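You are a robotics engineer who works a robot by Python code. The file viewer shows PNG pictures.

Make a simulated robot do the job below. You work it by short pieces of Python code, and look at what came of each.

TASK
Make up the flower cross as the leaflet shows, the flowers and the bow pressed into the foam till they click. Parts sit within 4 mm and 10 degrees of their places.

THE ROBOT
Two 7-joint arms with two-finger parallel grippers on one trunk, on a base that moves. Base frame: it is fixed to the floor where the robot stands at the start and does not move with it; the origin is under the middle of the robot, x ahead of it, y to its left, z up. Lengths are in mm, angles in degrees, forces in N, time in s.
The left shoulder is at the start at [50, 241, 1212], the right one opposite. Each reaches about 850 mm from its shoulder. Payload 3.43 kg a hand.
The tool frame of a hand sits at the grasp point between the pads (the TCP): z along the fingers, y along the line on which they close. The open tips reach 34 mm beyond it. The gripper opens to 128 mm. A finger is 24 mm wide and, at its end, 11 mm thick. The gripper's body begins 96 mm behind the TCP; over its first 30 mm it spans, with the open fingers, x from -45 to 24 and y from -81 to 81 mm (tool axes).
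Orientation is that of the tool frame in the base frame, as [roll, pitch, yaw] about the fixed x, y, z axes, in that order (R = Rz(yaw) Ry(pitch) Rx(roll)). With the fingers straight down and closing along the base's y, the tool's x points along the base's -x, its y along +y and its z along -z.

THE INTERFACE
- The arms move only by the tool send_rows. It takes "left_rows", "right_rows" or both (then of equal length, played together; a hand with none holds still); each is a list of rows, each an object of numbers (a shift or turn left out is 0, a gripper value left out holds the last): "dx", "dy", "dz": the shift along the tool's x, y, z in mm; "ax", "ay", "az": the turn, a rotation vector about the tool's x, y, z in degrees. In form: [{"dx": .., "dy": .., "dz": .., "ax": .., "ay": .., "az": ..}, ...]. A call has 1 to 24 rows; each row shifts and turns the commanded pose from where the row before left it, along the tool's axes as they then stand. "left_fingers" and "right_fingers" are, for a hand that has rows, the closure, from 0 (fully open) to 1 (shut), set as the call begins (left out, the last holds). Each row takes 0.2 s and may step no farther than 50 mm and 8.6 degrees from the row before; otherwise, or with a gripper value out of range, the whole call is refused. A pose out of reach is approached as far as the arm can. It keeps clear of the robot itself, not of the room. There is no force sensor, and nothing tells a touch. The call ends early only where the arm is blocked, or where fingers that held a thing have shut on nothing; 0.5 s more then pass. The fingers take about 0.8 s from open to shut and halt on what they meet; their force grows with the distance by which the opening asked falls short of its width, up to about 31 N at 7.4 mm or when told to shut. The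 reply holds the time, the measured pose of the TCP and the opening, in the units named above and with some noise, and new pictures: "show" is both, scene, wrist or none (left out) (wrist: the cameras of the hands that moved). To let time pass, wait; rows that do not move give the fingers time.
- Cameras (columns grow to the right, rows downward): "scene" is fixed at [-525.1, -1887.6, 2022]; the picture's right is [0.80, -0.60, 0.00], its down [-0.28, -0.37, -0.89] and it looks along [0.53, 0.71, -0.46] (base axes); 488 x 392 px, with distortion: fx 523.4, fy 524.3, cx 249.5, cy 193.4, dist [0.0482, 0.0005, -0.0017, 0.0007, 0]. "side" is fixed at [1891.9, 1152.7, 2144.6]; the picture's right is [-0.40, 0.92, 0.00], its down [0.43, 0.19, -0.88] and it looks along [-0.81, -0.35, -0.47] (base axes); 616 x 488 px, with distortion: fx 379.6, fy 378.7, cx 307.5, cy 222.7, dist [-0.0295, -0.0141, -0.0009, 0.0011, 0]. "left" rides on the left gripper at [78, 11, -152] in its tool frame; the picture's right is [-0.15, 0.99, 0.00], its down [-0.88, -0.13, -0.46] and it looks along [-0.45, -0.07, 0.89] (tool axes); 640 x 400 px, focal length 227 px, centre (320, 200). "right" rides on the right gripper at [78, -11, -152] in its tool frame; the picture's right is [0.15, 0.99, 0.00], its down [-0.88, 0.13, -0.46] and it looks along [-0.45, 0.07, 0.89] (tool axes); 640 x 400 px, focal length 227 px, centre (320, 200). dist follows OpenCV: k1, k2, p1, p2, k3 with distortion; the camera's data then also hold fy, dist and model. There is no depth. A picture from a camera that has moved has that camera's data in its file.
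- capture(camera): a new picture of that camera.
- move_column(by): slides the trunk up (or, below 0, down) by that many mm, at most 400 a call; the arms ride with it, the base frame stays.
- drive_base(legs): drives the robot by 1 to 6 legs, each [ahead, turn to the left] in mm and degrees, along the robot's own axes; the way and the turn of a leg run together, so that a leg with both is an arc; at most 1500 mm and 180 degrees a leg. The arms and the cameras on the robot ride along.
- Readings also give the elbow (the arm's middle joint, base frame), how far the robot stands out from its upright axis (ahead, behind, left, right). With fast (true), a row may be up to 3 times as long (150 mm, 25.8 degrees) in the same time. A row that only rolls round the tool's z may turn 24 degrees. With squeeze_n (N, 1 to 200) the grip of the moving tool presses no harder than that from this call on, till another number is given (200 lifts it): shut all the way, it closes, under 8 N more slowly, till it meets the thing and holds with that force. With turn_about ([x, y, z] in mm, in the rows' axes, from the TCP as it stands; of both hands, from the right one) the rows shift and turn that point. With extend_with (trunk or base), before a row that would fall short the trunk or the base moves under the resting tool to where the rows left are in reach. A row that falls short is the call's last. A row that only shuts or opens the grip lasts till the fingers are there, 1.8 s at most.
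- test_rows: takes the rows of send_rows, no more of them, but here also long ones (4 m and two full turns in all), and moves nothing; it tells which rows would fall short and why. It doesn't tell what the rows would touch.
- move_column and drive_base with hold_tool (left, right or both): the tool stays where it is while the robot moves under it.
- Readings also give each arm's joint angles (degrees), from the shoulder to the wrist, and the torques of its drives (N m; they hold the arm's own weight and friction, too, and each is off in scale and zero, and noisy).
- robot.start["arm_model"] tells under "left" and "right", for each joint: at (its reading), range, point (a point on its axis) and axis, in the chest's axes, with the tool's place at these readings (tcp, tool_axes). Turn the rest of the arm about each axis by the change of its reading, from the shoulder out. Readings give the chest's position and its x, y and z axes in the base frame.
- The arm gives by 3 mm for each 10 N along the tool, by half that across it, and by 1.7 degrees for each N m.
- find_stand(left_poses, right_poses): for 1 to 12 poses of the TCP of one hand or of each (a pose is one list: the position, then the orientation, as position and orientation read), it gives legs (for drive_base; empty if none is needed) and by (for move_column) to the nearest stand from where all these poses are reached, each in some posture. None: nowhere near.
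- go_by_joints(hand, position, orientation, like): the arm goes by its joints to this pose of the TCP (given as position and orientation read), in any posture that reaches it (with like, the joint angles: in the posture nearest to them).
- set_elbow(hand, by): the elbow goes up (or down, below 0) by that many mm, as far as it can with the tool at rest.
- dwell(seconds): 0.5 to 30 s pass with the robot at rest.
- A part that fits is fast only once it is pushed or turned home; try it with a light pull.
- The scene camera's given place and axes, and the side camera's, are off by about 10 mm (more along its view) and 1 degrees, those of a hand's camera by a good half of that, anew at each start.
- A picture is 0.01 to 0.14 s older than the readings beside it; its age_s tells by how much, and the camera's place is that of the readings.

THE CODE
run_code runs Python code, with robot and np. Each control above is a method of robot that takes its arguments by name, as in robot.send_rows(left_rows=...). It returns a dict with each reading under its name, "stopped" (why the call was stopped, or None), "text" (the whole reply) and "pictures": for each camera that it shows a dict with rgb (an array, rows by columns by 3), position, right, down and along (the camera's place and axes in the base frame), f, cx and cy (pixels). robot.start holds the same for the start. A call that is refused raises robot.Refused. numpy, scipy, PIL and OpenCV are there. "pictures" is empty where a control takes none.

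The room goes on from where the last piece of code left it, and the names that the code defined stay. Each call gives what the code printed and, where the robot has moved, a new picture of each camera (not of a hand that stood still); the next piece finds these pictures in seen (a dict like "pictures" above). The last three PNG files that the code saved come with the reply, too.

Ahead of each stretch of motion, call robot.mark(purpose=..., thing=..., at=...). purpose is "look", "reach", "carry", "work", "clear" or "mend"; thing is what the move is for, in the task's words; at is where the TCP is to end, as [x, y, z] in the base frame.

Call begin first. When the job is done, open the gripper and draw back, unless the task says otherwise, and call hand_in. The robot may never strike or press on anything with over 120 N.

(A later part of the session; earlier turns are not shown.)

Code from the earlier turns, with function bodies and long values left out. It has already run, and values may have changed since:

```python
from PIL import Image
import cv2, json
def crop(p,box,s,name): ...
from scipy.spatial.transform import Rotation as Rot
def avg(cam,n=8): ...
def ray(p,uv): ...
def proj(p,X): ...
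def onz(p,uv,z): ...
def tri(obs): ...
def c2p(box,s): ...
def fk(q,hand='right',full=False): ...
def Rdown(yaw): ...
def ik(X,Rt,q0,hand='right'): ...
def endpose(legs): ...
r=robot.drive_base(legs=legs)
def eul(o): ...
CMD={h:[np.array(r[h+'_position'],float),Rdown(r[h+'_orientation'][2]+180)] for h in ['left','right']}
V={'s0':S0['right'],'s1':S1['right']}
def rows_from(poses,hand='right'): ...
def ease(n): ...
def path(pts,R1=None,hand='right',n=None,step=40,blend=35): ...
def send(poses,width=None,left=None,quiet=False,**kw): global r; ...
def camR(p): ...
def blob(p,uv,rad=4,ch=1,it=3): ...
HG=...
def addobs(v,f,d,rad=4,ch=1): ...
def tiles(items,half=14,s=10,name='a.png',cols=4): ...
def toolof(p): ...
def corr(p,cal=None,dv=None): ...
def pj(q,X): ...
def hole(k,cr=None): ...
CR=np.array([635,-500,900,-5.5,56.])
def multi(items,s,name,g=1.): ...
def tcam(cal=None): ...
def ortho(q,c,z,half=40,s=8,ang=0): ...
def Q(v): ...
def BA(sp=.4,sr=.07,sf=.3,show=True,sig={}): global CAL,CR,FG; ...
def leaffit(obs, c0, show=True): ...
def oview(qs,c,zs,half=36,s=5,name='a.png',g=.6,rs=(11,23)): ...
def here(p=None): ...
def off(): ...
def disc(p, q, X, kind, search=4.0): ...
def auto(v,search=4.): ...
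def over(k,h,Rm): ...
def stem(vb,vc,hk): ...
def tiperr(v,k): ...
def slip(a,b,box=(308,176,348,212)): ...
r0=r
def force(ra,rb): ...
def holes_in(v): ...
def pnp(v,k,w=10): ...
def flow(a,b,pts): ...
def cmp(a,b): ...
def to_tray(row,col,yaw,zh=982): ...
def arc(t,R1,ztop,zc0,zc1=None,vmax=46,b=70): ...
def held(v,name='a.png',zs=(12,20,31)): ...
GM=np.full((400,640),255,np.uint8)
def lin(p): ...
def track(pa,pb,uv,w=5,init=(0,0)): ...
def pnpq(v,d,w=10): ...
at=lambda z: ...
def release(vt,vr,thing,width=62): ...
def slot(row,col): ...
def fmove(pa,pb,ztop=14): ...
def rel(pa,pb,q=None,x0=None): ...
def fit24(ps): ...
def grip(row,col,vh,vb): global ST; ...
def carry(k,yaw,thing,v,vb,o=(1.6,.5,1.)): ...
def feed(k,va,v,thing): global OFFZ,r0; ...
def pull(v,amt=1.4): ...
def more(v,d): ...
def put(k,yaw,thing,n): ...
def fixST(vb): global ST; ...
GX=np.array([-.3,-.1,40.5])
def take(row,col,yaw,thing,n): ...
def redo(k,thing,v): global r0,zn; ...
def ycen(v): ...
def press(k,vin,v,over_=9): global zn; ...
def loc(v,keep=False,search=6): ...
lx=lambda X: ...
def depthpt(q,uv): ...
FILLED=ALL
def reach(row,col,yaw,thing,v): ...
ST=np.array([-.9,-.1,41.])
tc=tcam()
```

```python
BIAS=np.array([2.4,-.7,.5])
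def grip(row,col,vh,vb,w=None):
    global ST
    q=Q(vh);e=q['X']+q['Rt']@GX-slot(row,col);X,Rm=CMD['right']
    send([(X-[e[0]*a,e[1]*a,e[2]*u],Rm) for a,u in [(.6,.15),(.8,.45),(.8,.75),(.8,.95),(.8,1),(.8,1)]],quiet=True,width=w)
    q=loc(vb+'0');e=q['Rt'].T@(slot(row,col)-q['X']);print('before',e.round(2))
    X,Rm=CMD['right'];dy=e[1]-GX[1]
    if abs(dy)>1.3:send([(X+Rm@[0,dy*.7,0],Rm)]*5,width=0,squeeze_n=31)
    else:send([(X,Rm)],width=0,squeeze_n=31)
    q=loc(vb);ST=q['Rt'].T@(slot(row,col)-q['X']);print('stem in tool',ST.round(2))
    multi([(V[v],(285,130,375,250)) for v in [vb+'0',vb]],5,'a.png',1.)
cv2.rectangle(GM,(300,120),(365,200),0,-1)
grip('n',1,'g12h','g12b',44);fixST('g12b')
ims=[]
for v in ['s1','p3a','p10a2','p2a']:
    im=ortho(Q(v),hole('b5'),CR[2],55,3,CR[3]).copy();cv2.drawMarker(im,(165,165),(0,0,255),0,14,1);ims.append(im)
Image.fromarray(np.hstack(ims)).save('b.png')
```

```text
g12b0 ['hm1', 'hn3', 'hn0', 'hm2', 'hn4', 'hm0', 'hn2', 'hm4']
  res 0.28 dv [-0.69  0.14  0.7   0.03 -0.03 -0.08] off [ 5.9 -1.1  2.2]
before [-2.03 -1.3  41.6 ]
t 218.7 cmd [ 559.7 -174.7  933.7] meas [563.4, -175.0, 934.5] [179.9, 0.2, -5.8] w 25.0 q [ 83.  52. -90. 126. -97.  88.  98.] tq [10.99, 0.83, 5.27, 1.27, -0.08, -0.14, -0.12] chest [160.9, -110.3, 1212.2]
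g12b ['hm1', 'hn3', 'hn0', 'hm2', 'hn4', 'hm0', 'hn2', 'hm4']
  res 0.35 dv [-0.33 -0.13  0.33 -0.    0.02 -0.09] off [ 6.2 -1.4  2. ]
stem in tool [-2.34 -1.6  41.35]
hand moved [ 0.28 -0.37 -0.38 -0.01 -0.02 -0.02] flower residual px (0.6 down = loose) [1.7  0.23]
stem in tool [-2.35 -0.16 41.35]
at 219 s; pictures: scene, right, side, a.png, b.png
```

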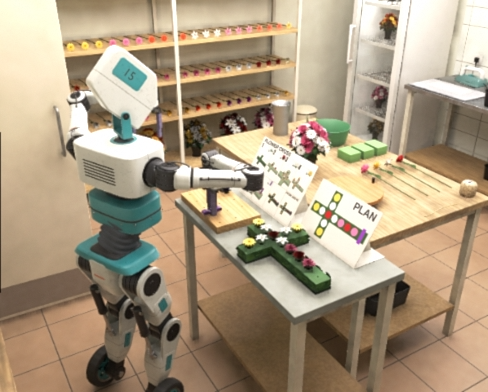

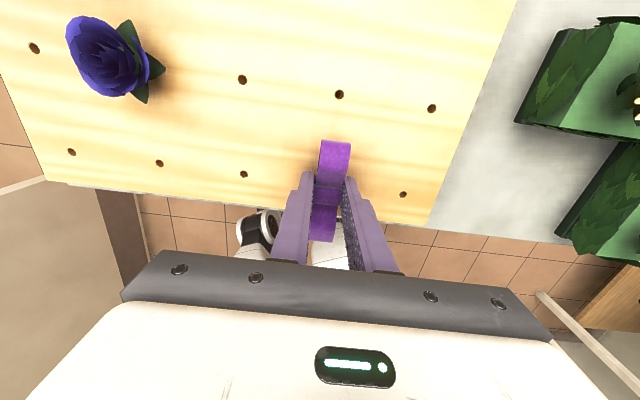

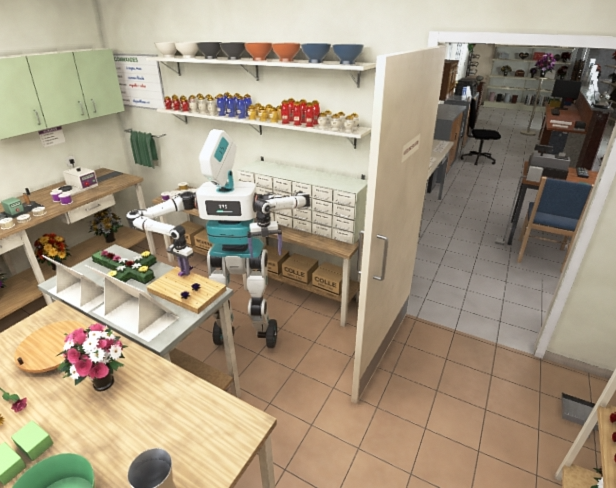

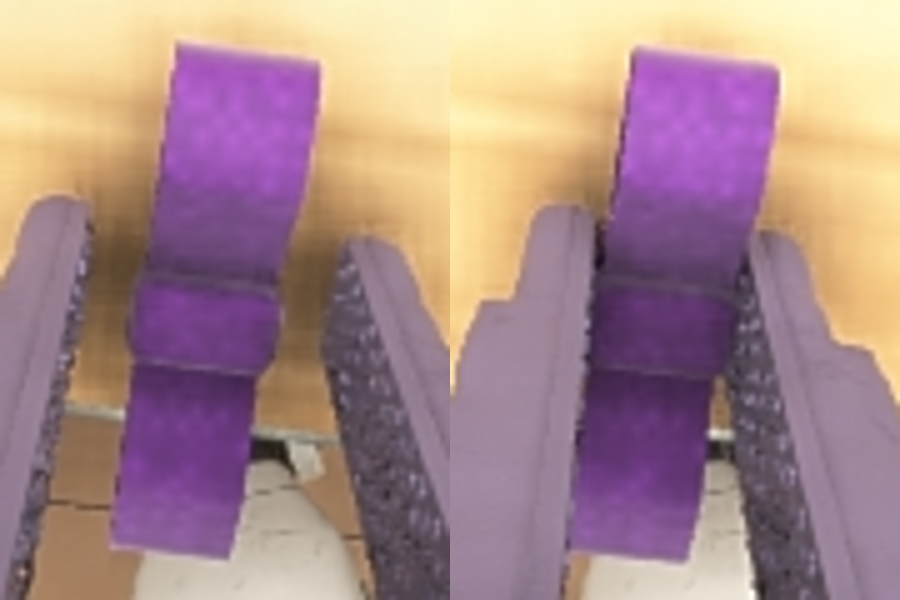

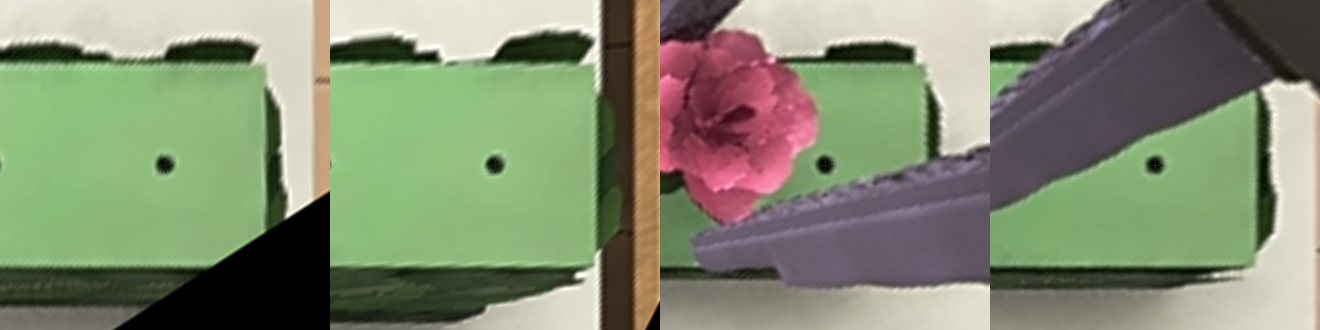

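```python
BIAS=np.array([2.0,-.7,.7]);slip.__defaults__=((319,160,338,225),)
carry('b5',-185.7,'bow','p12a','g12b',o=(5.5,-.5,1.2))
def foot(v):
    im=ortho(Q(v),hole('b5'),CR[2],70,7,CR[3]).copy();c=490;d=int(round(33.5*7))
    cv2.line(im,(0,c-d),(c+d,c-d),(255,0,0),1);cv2.line(im,(0,c+d),(c+d,c+d),(255,0,0),1);cv2.line(im,(c+d,c-d),(c+d,c+d),(255,0,0),1);Image.fromarray(im).save('b.png')
foot('p12a');multi([(V[v],(285,130,375,250)) for v in ['g12b','p12a']],5,'a.png',1.)
```

```text
t 223.2 cmd [ 611.8 -798.9  979. ] meas [614.2, -798.2, 980.8] [179.7, 0.0, -5.6] w 25.0 q [ 85.  97. -86.  46. -90.  90. -26.] tq [2.98, 2.16, 4.02, 0.72, -0.05, -0.18, -0.11] chest [160.7, -110.4, 1211.6]
p12a []
off [ 5.4 -0.8  2.3]
tip err [-0.16 -0.54  9.12] slip (array([-1.4, -0.6]), 0.94)
at 223 s; pictures: scene, right, side, b.png, a.png
```

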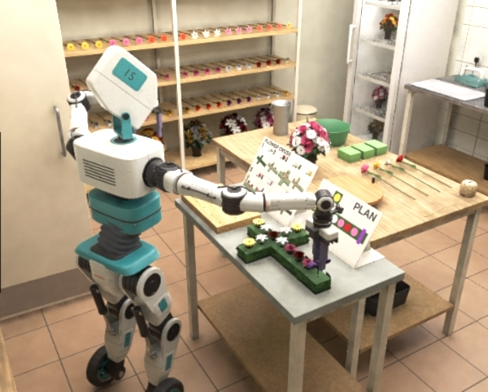

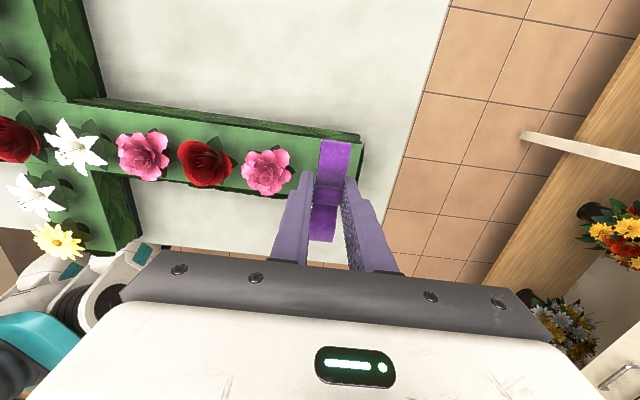

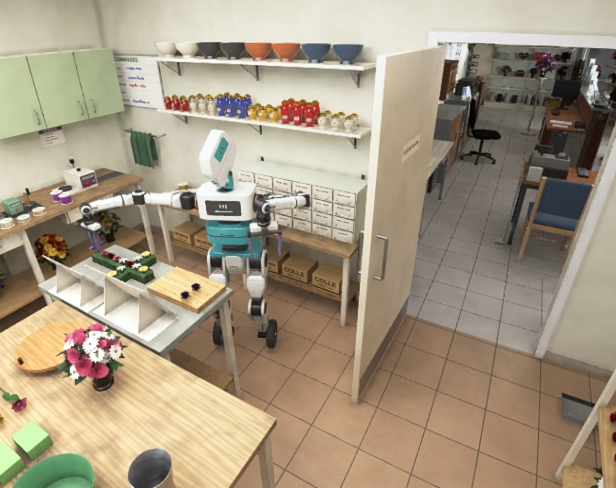

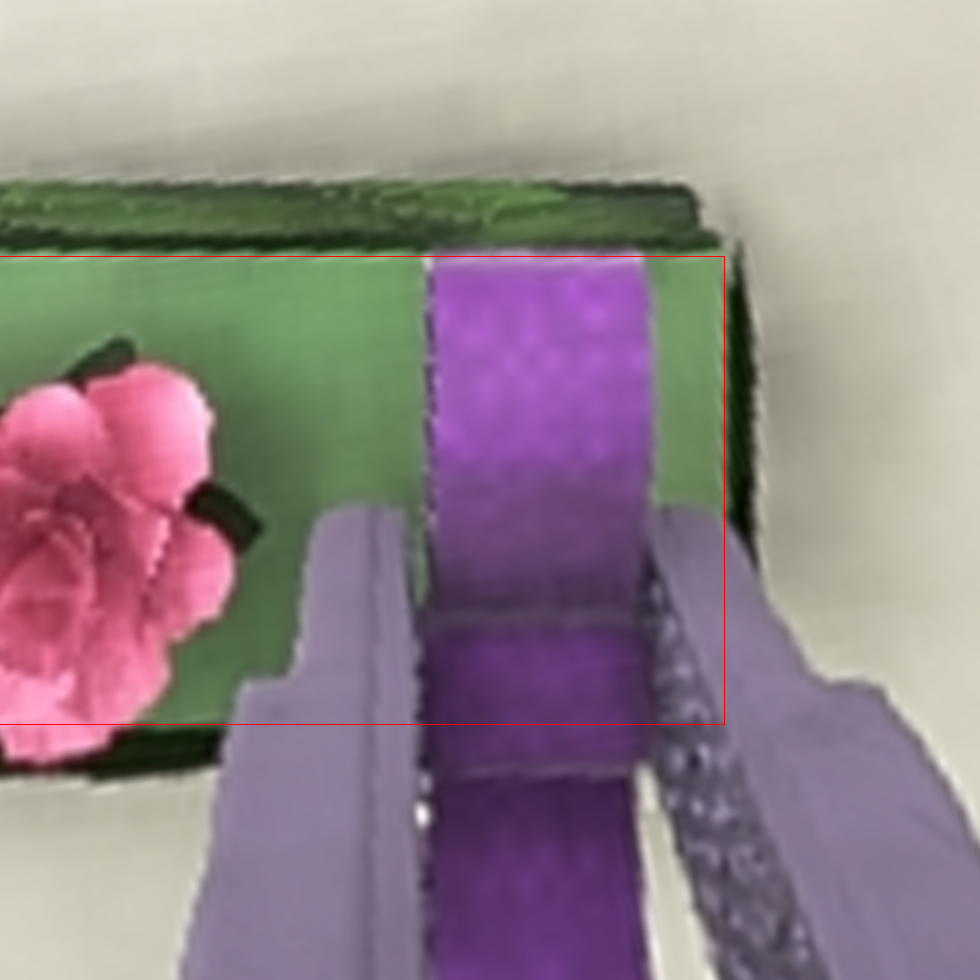

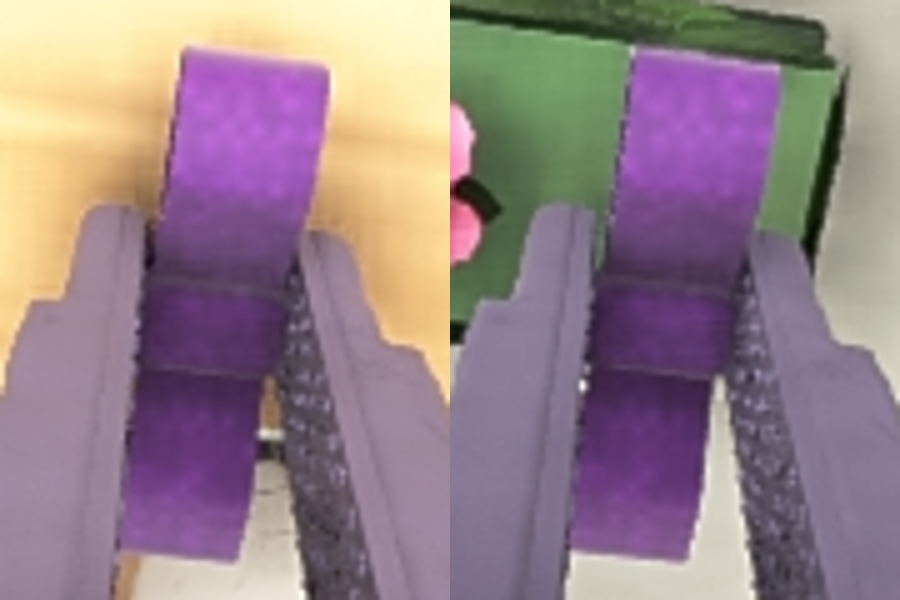

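```python
slip.__defaults__=((322,148,337,222),)
ok=feed('b5','p12a','p12b','bow') and press('b5','p12b','p12');print('HOLDS',ok)
multi([(V[v],(285,130,375,250)) for v in ['p12a','p12b','p12t'] if v in V],4,'a.png',1.)
```

```text
p12b []
off [ 4.6 -1.6  2. ]
fed [-0.89 -1.1  -9.29] give -0.3 slip (array([0.2, 0. ]), 1.0) F [ 0.3 -0.9 -1.3]
p12p []
off [ 5.4 -1.3 10.4]
pressed [ 0.56 -0.26 -0.55] F [-0.7 -3.1 19.9] slip (array([-1. ,  0.2]), 0.98)
neutral 941.72 by force 942.97
HOLDS False
at 226 s; pictures: scene, right, side, a.png
```

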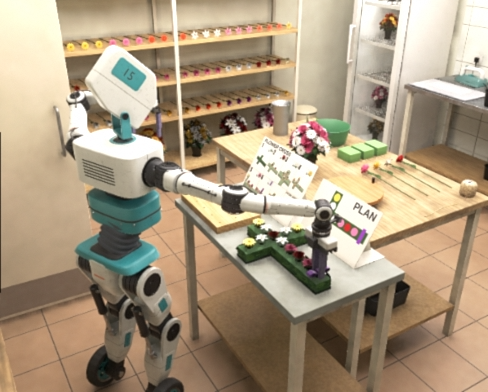

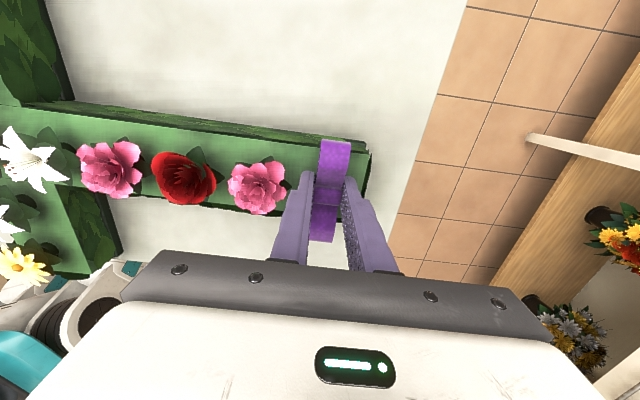

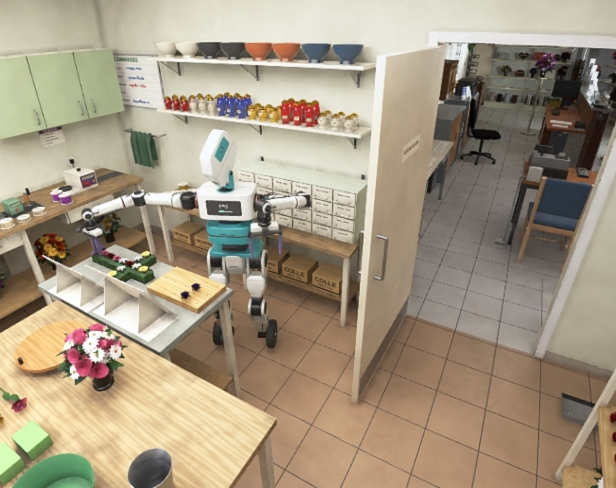

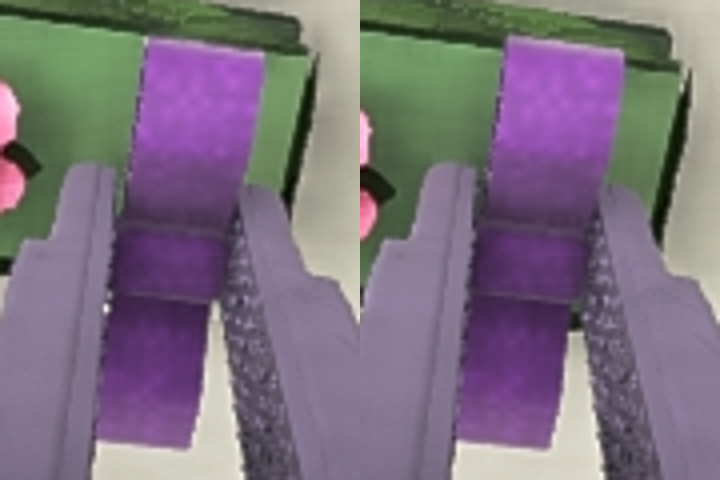

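```python
def bowc(v):
    a=V[v]['rgb'].astype(float);m=np.clip(((a[...,0]+a[...,2])/2-a[...,1])/(a.sum(2)/3+10)-.35,0,.15);m[:125]=0;m[250:]=0;m[:,:300]=0;m[:,360:]=0
    yy,xx=np.mgrid[:400,:640];return np.array([(m*xx).sum(),(m*yy).sum()])/m.sum()
d=[track(V['p12b'],V['p12p'],u,4) for u in [(322,140),(350,143),(309,240),(332,241)]];print(np.round(d,2),bowc('p12b'),bowc('p12p'))
if np.abs(np.median(d,0)).max()<.6:
    ok=pull('p12')
    if ok and force(r0,r)[2]>-.5:ok=more('p12',.8)
    print('HOLDS',ok)
multi([(V[v],(285,130,375,250)) for v in ['p12b','p12p','p12t'] if v in V],4,'a.png',1.)
```

```text
[[ 0.24 -0.19]
 [-0.02  0.5 ]
 [ 0.1   0.1 ]
 [-0.08  0.23]] [328.51840186 186.55657271] [328.48242466 186.50021789]
pulled: moved (array([ 0.03, -0.01,  0.03,  0.1 ,  0.07,  0.03]), 176, 0.07) F [ 0.1 -2.   0.7] w 24.8
pulled more: moved (array([ 0.03, -0.03,  0.03,  0.13,  0.07,  0.04]), 176, 0.08) F [ 1.2 -0.2 -2.5]
HOLDS True
at 228 s; pictures: scene, side, a.png
```

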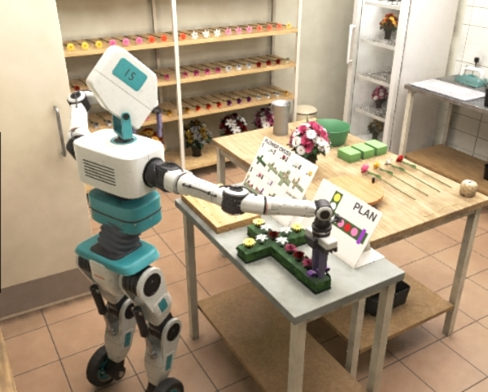

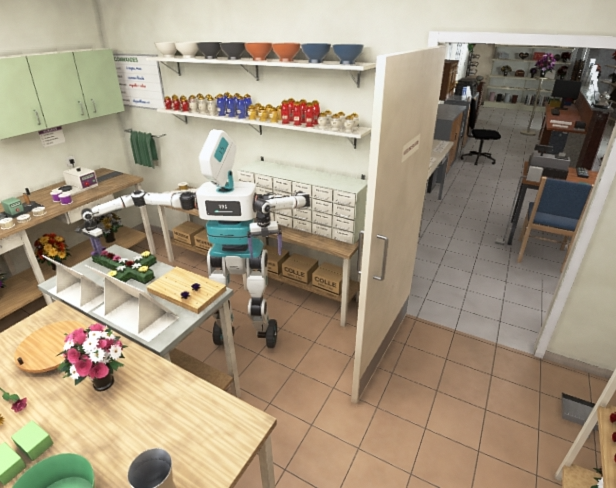

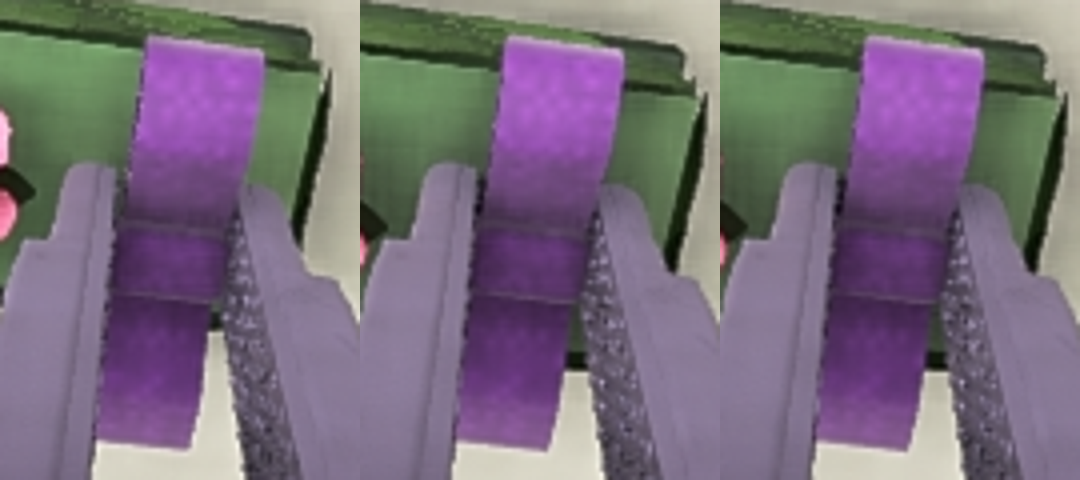

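```python
release('p12t','p12r','bow',35)
m=rel(V['p12t'],V['p12r'])[0];q=corr(V['p12t']);c=q['X']+q['Rt']@[0,0,25]
for u in [(322,140),(350,143),(336,141),(320,240),(332,241),(327,205),(329,187)]:
    W=onz(q,u,927);e=pj(q,Rot.from_rotvec(-np.radians(m[3:])).apply(W-c-m[:3])+c)-u;print(u,e.round(2),(track(V['p12t'],V['p12r'],u,4,e)-e).round(2))
```

```text
width 35.0
hand moved [-0.73  0.77  1.28  0.01  0.05  0.03] flower residual px (0.6 down = loose) [0.3  0.11]
(322, 140) [ 1.08 -1.28] [ 0.16 -0.02]
(350, 143) [ 0.94 -1.27] [0.15 0.1 ]
(336, 141) [ 1.01 -1.28] [-0.63 -0.07]
(320, 240) [ 0.83 -1.46] [-0.14 -0.11]
(332, 241) [ 0.77 -1.45] [ 0.23 -0.18]
(327, 205) [ 0.89 -1.4 ] [0.51 0.26]
(329, 187) [ 0.93 -1.37] [ 0.82 -0.22]
at 229 s; pictures: scene, right, side
```

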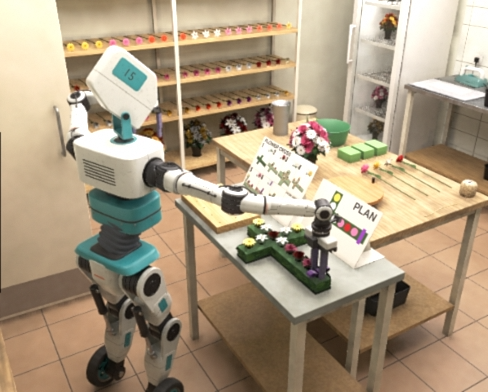

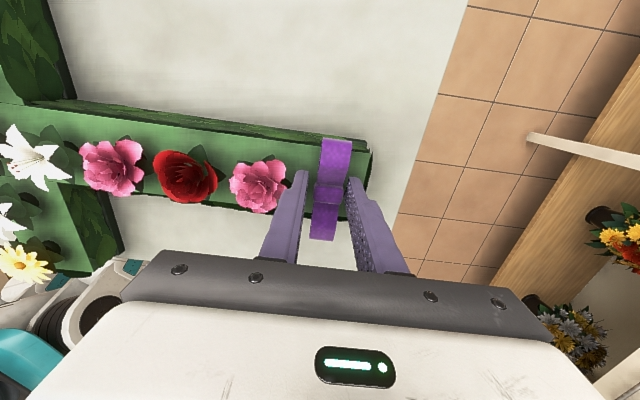

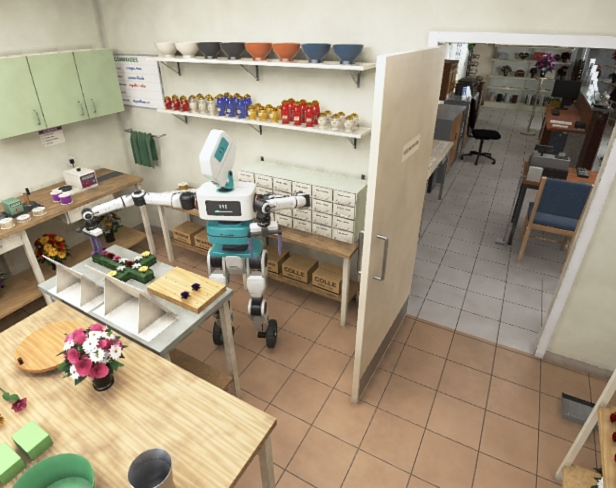

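```python
FILLED.add('b5');X,Rm=CMD['right']
robot.mark(purpose='clear',thing='bow',at=[580,-640,1140])
send([(X+[0,0,d],Rm) for d in (7,22,42,62)],quiet=True)
ps=path([[580,-640,1140]]);tt=robot.test_rows(right_rows=rows_from(ps))['text'];print(tt);assert tt.startswith('every')
send(ps,width=128)
loc('end');q=Q('end')
im=ortho(q,hole('b1')+[0,-20,0],925,270,2,CR[3]).copy();a=np.radians(CR[3]);c0=hole('b1')+[0,-20,0]
for k in HG:
    d=hole(k)-c0;cv2.circle(im,(int(540-2*(-np.sin(a)*d[0]+np.cos(a)*d[1])),int(540-2*(np.cos(a)*d[0]+np.sin(a)*d[1]))),8,(0,200,255),1)
Image.fromarray(im[200:880]).save('a.png')
crop(avg('scene',6),(175,130,390,305),5,'b.png');crop(avg('side',6),(35,235,235,350),6,'c.png')
```

```text
every row is in reach
t 231.9 cmd [ 580. -640. 1140.] meas [582.3, -639.3, 1140.7] [179.8, -0.1, -5.8] w 127.8 q [ 71. 110. -48.  89. -84. 114.   8.] tq [2.72, 4.31, 5.48, -0.18, 0.04, -0.09, -0.19] chest [159.7, -109.3, 1212.8]
end ['hm1', 'hn0', 'hf1', 'hm0', 'hn2']
  res 0.15 dv [ 0.47 -0.07 -0.6  -0.11 -0.03 -0.11] off [ 4.9 -0.5  1.9]
at 232 s; pictures: scene, right, side, a.png, b.png, c.png
```

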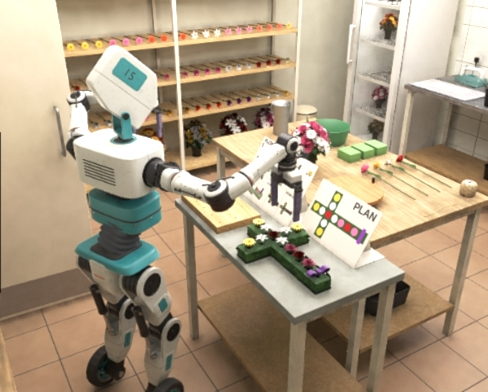

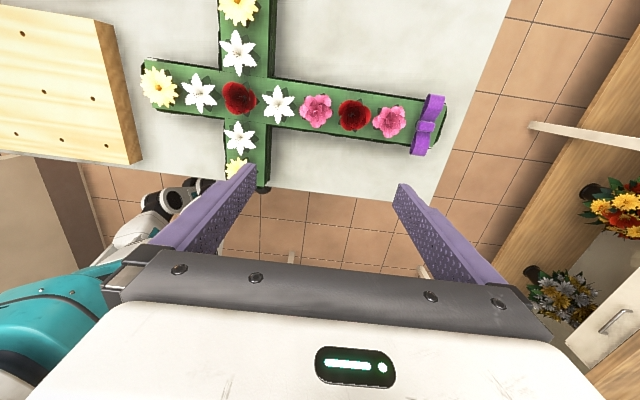

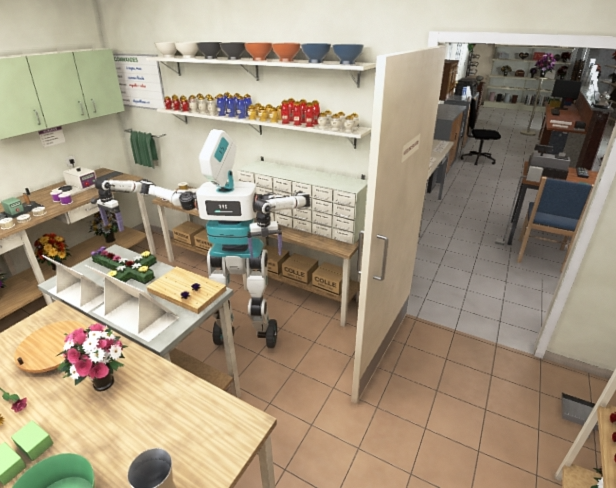

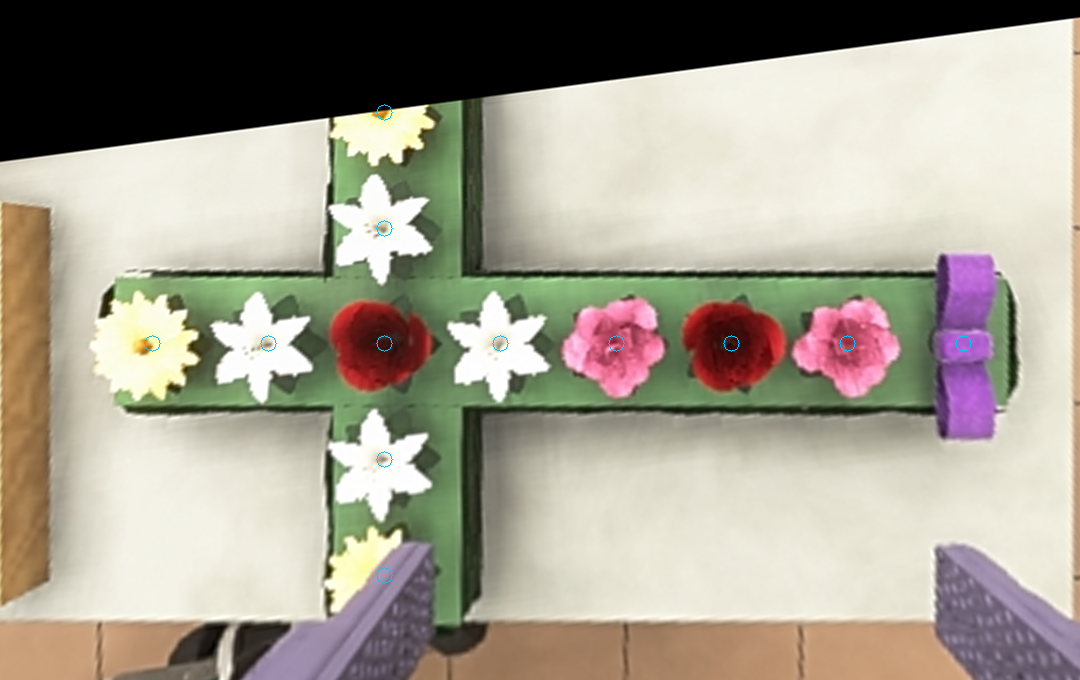

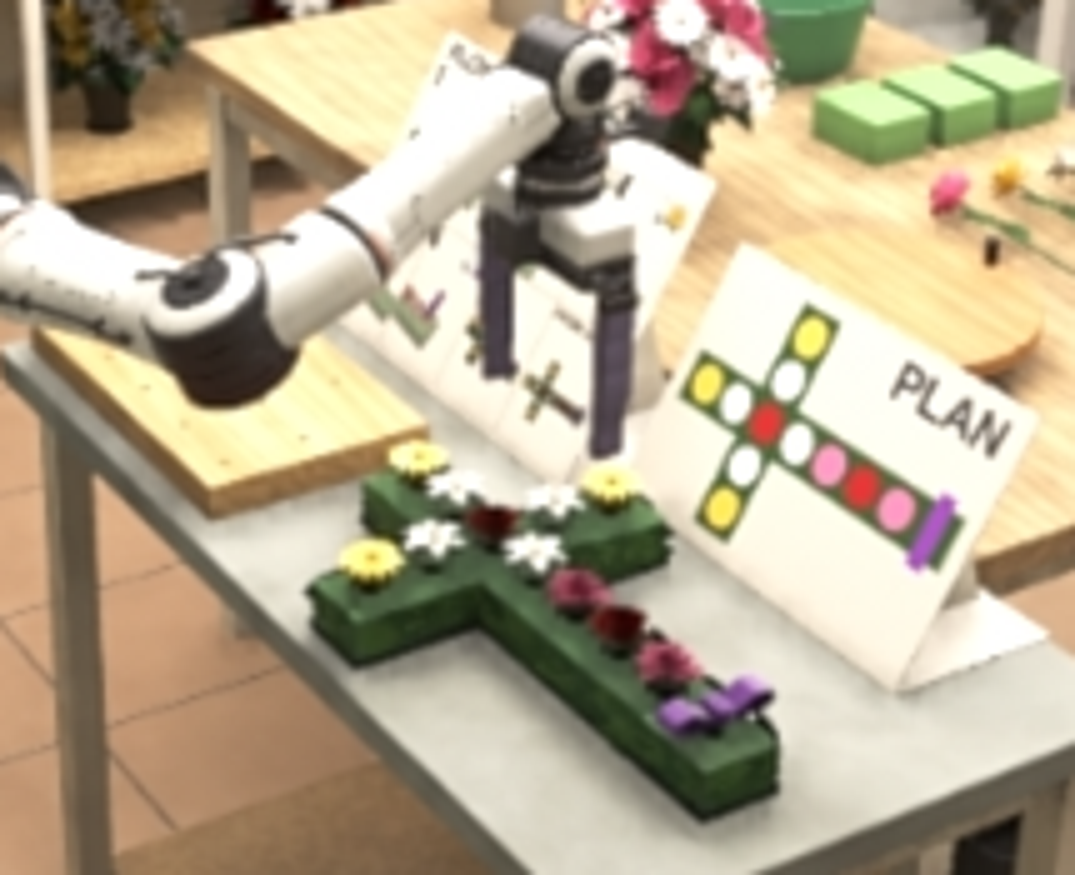

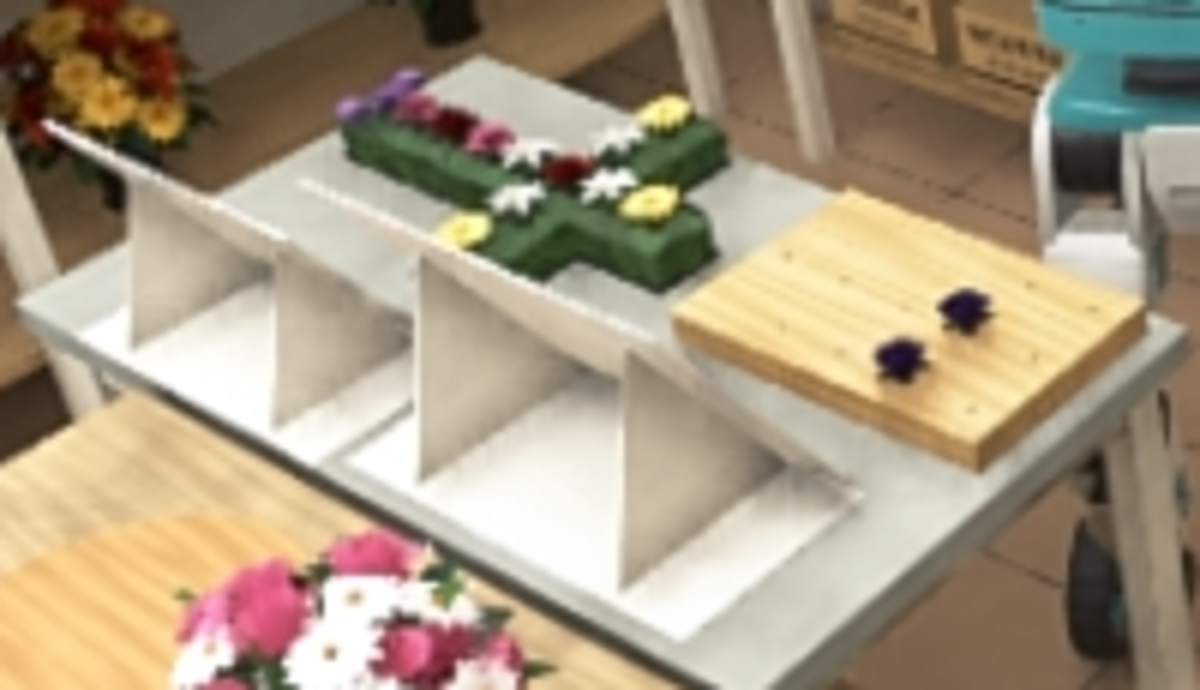

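Request:
hand_in()

```text
Handed in.
```

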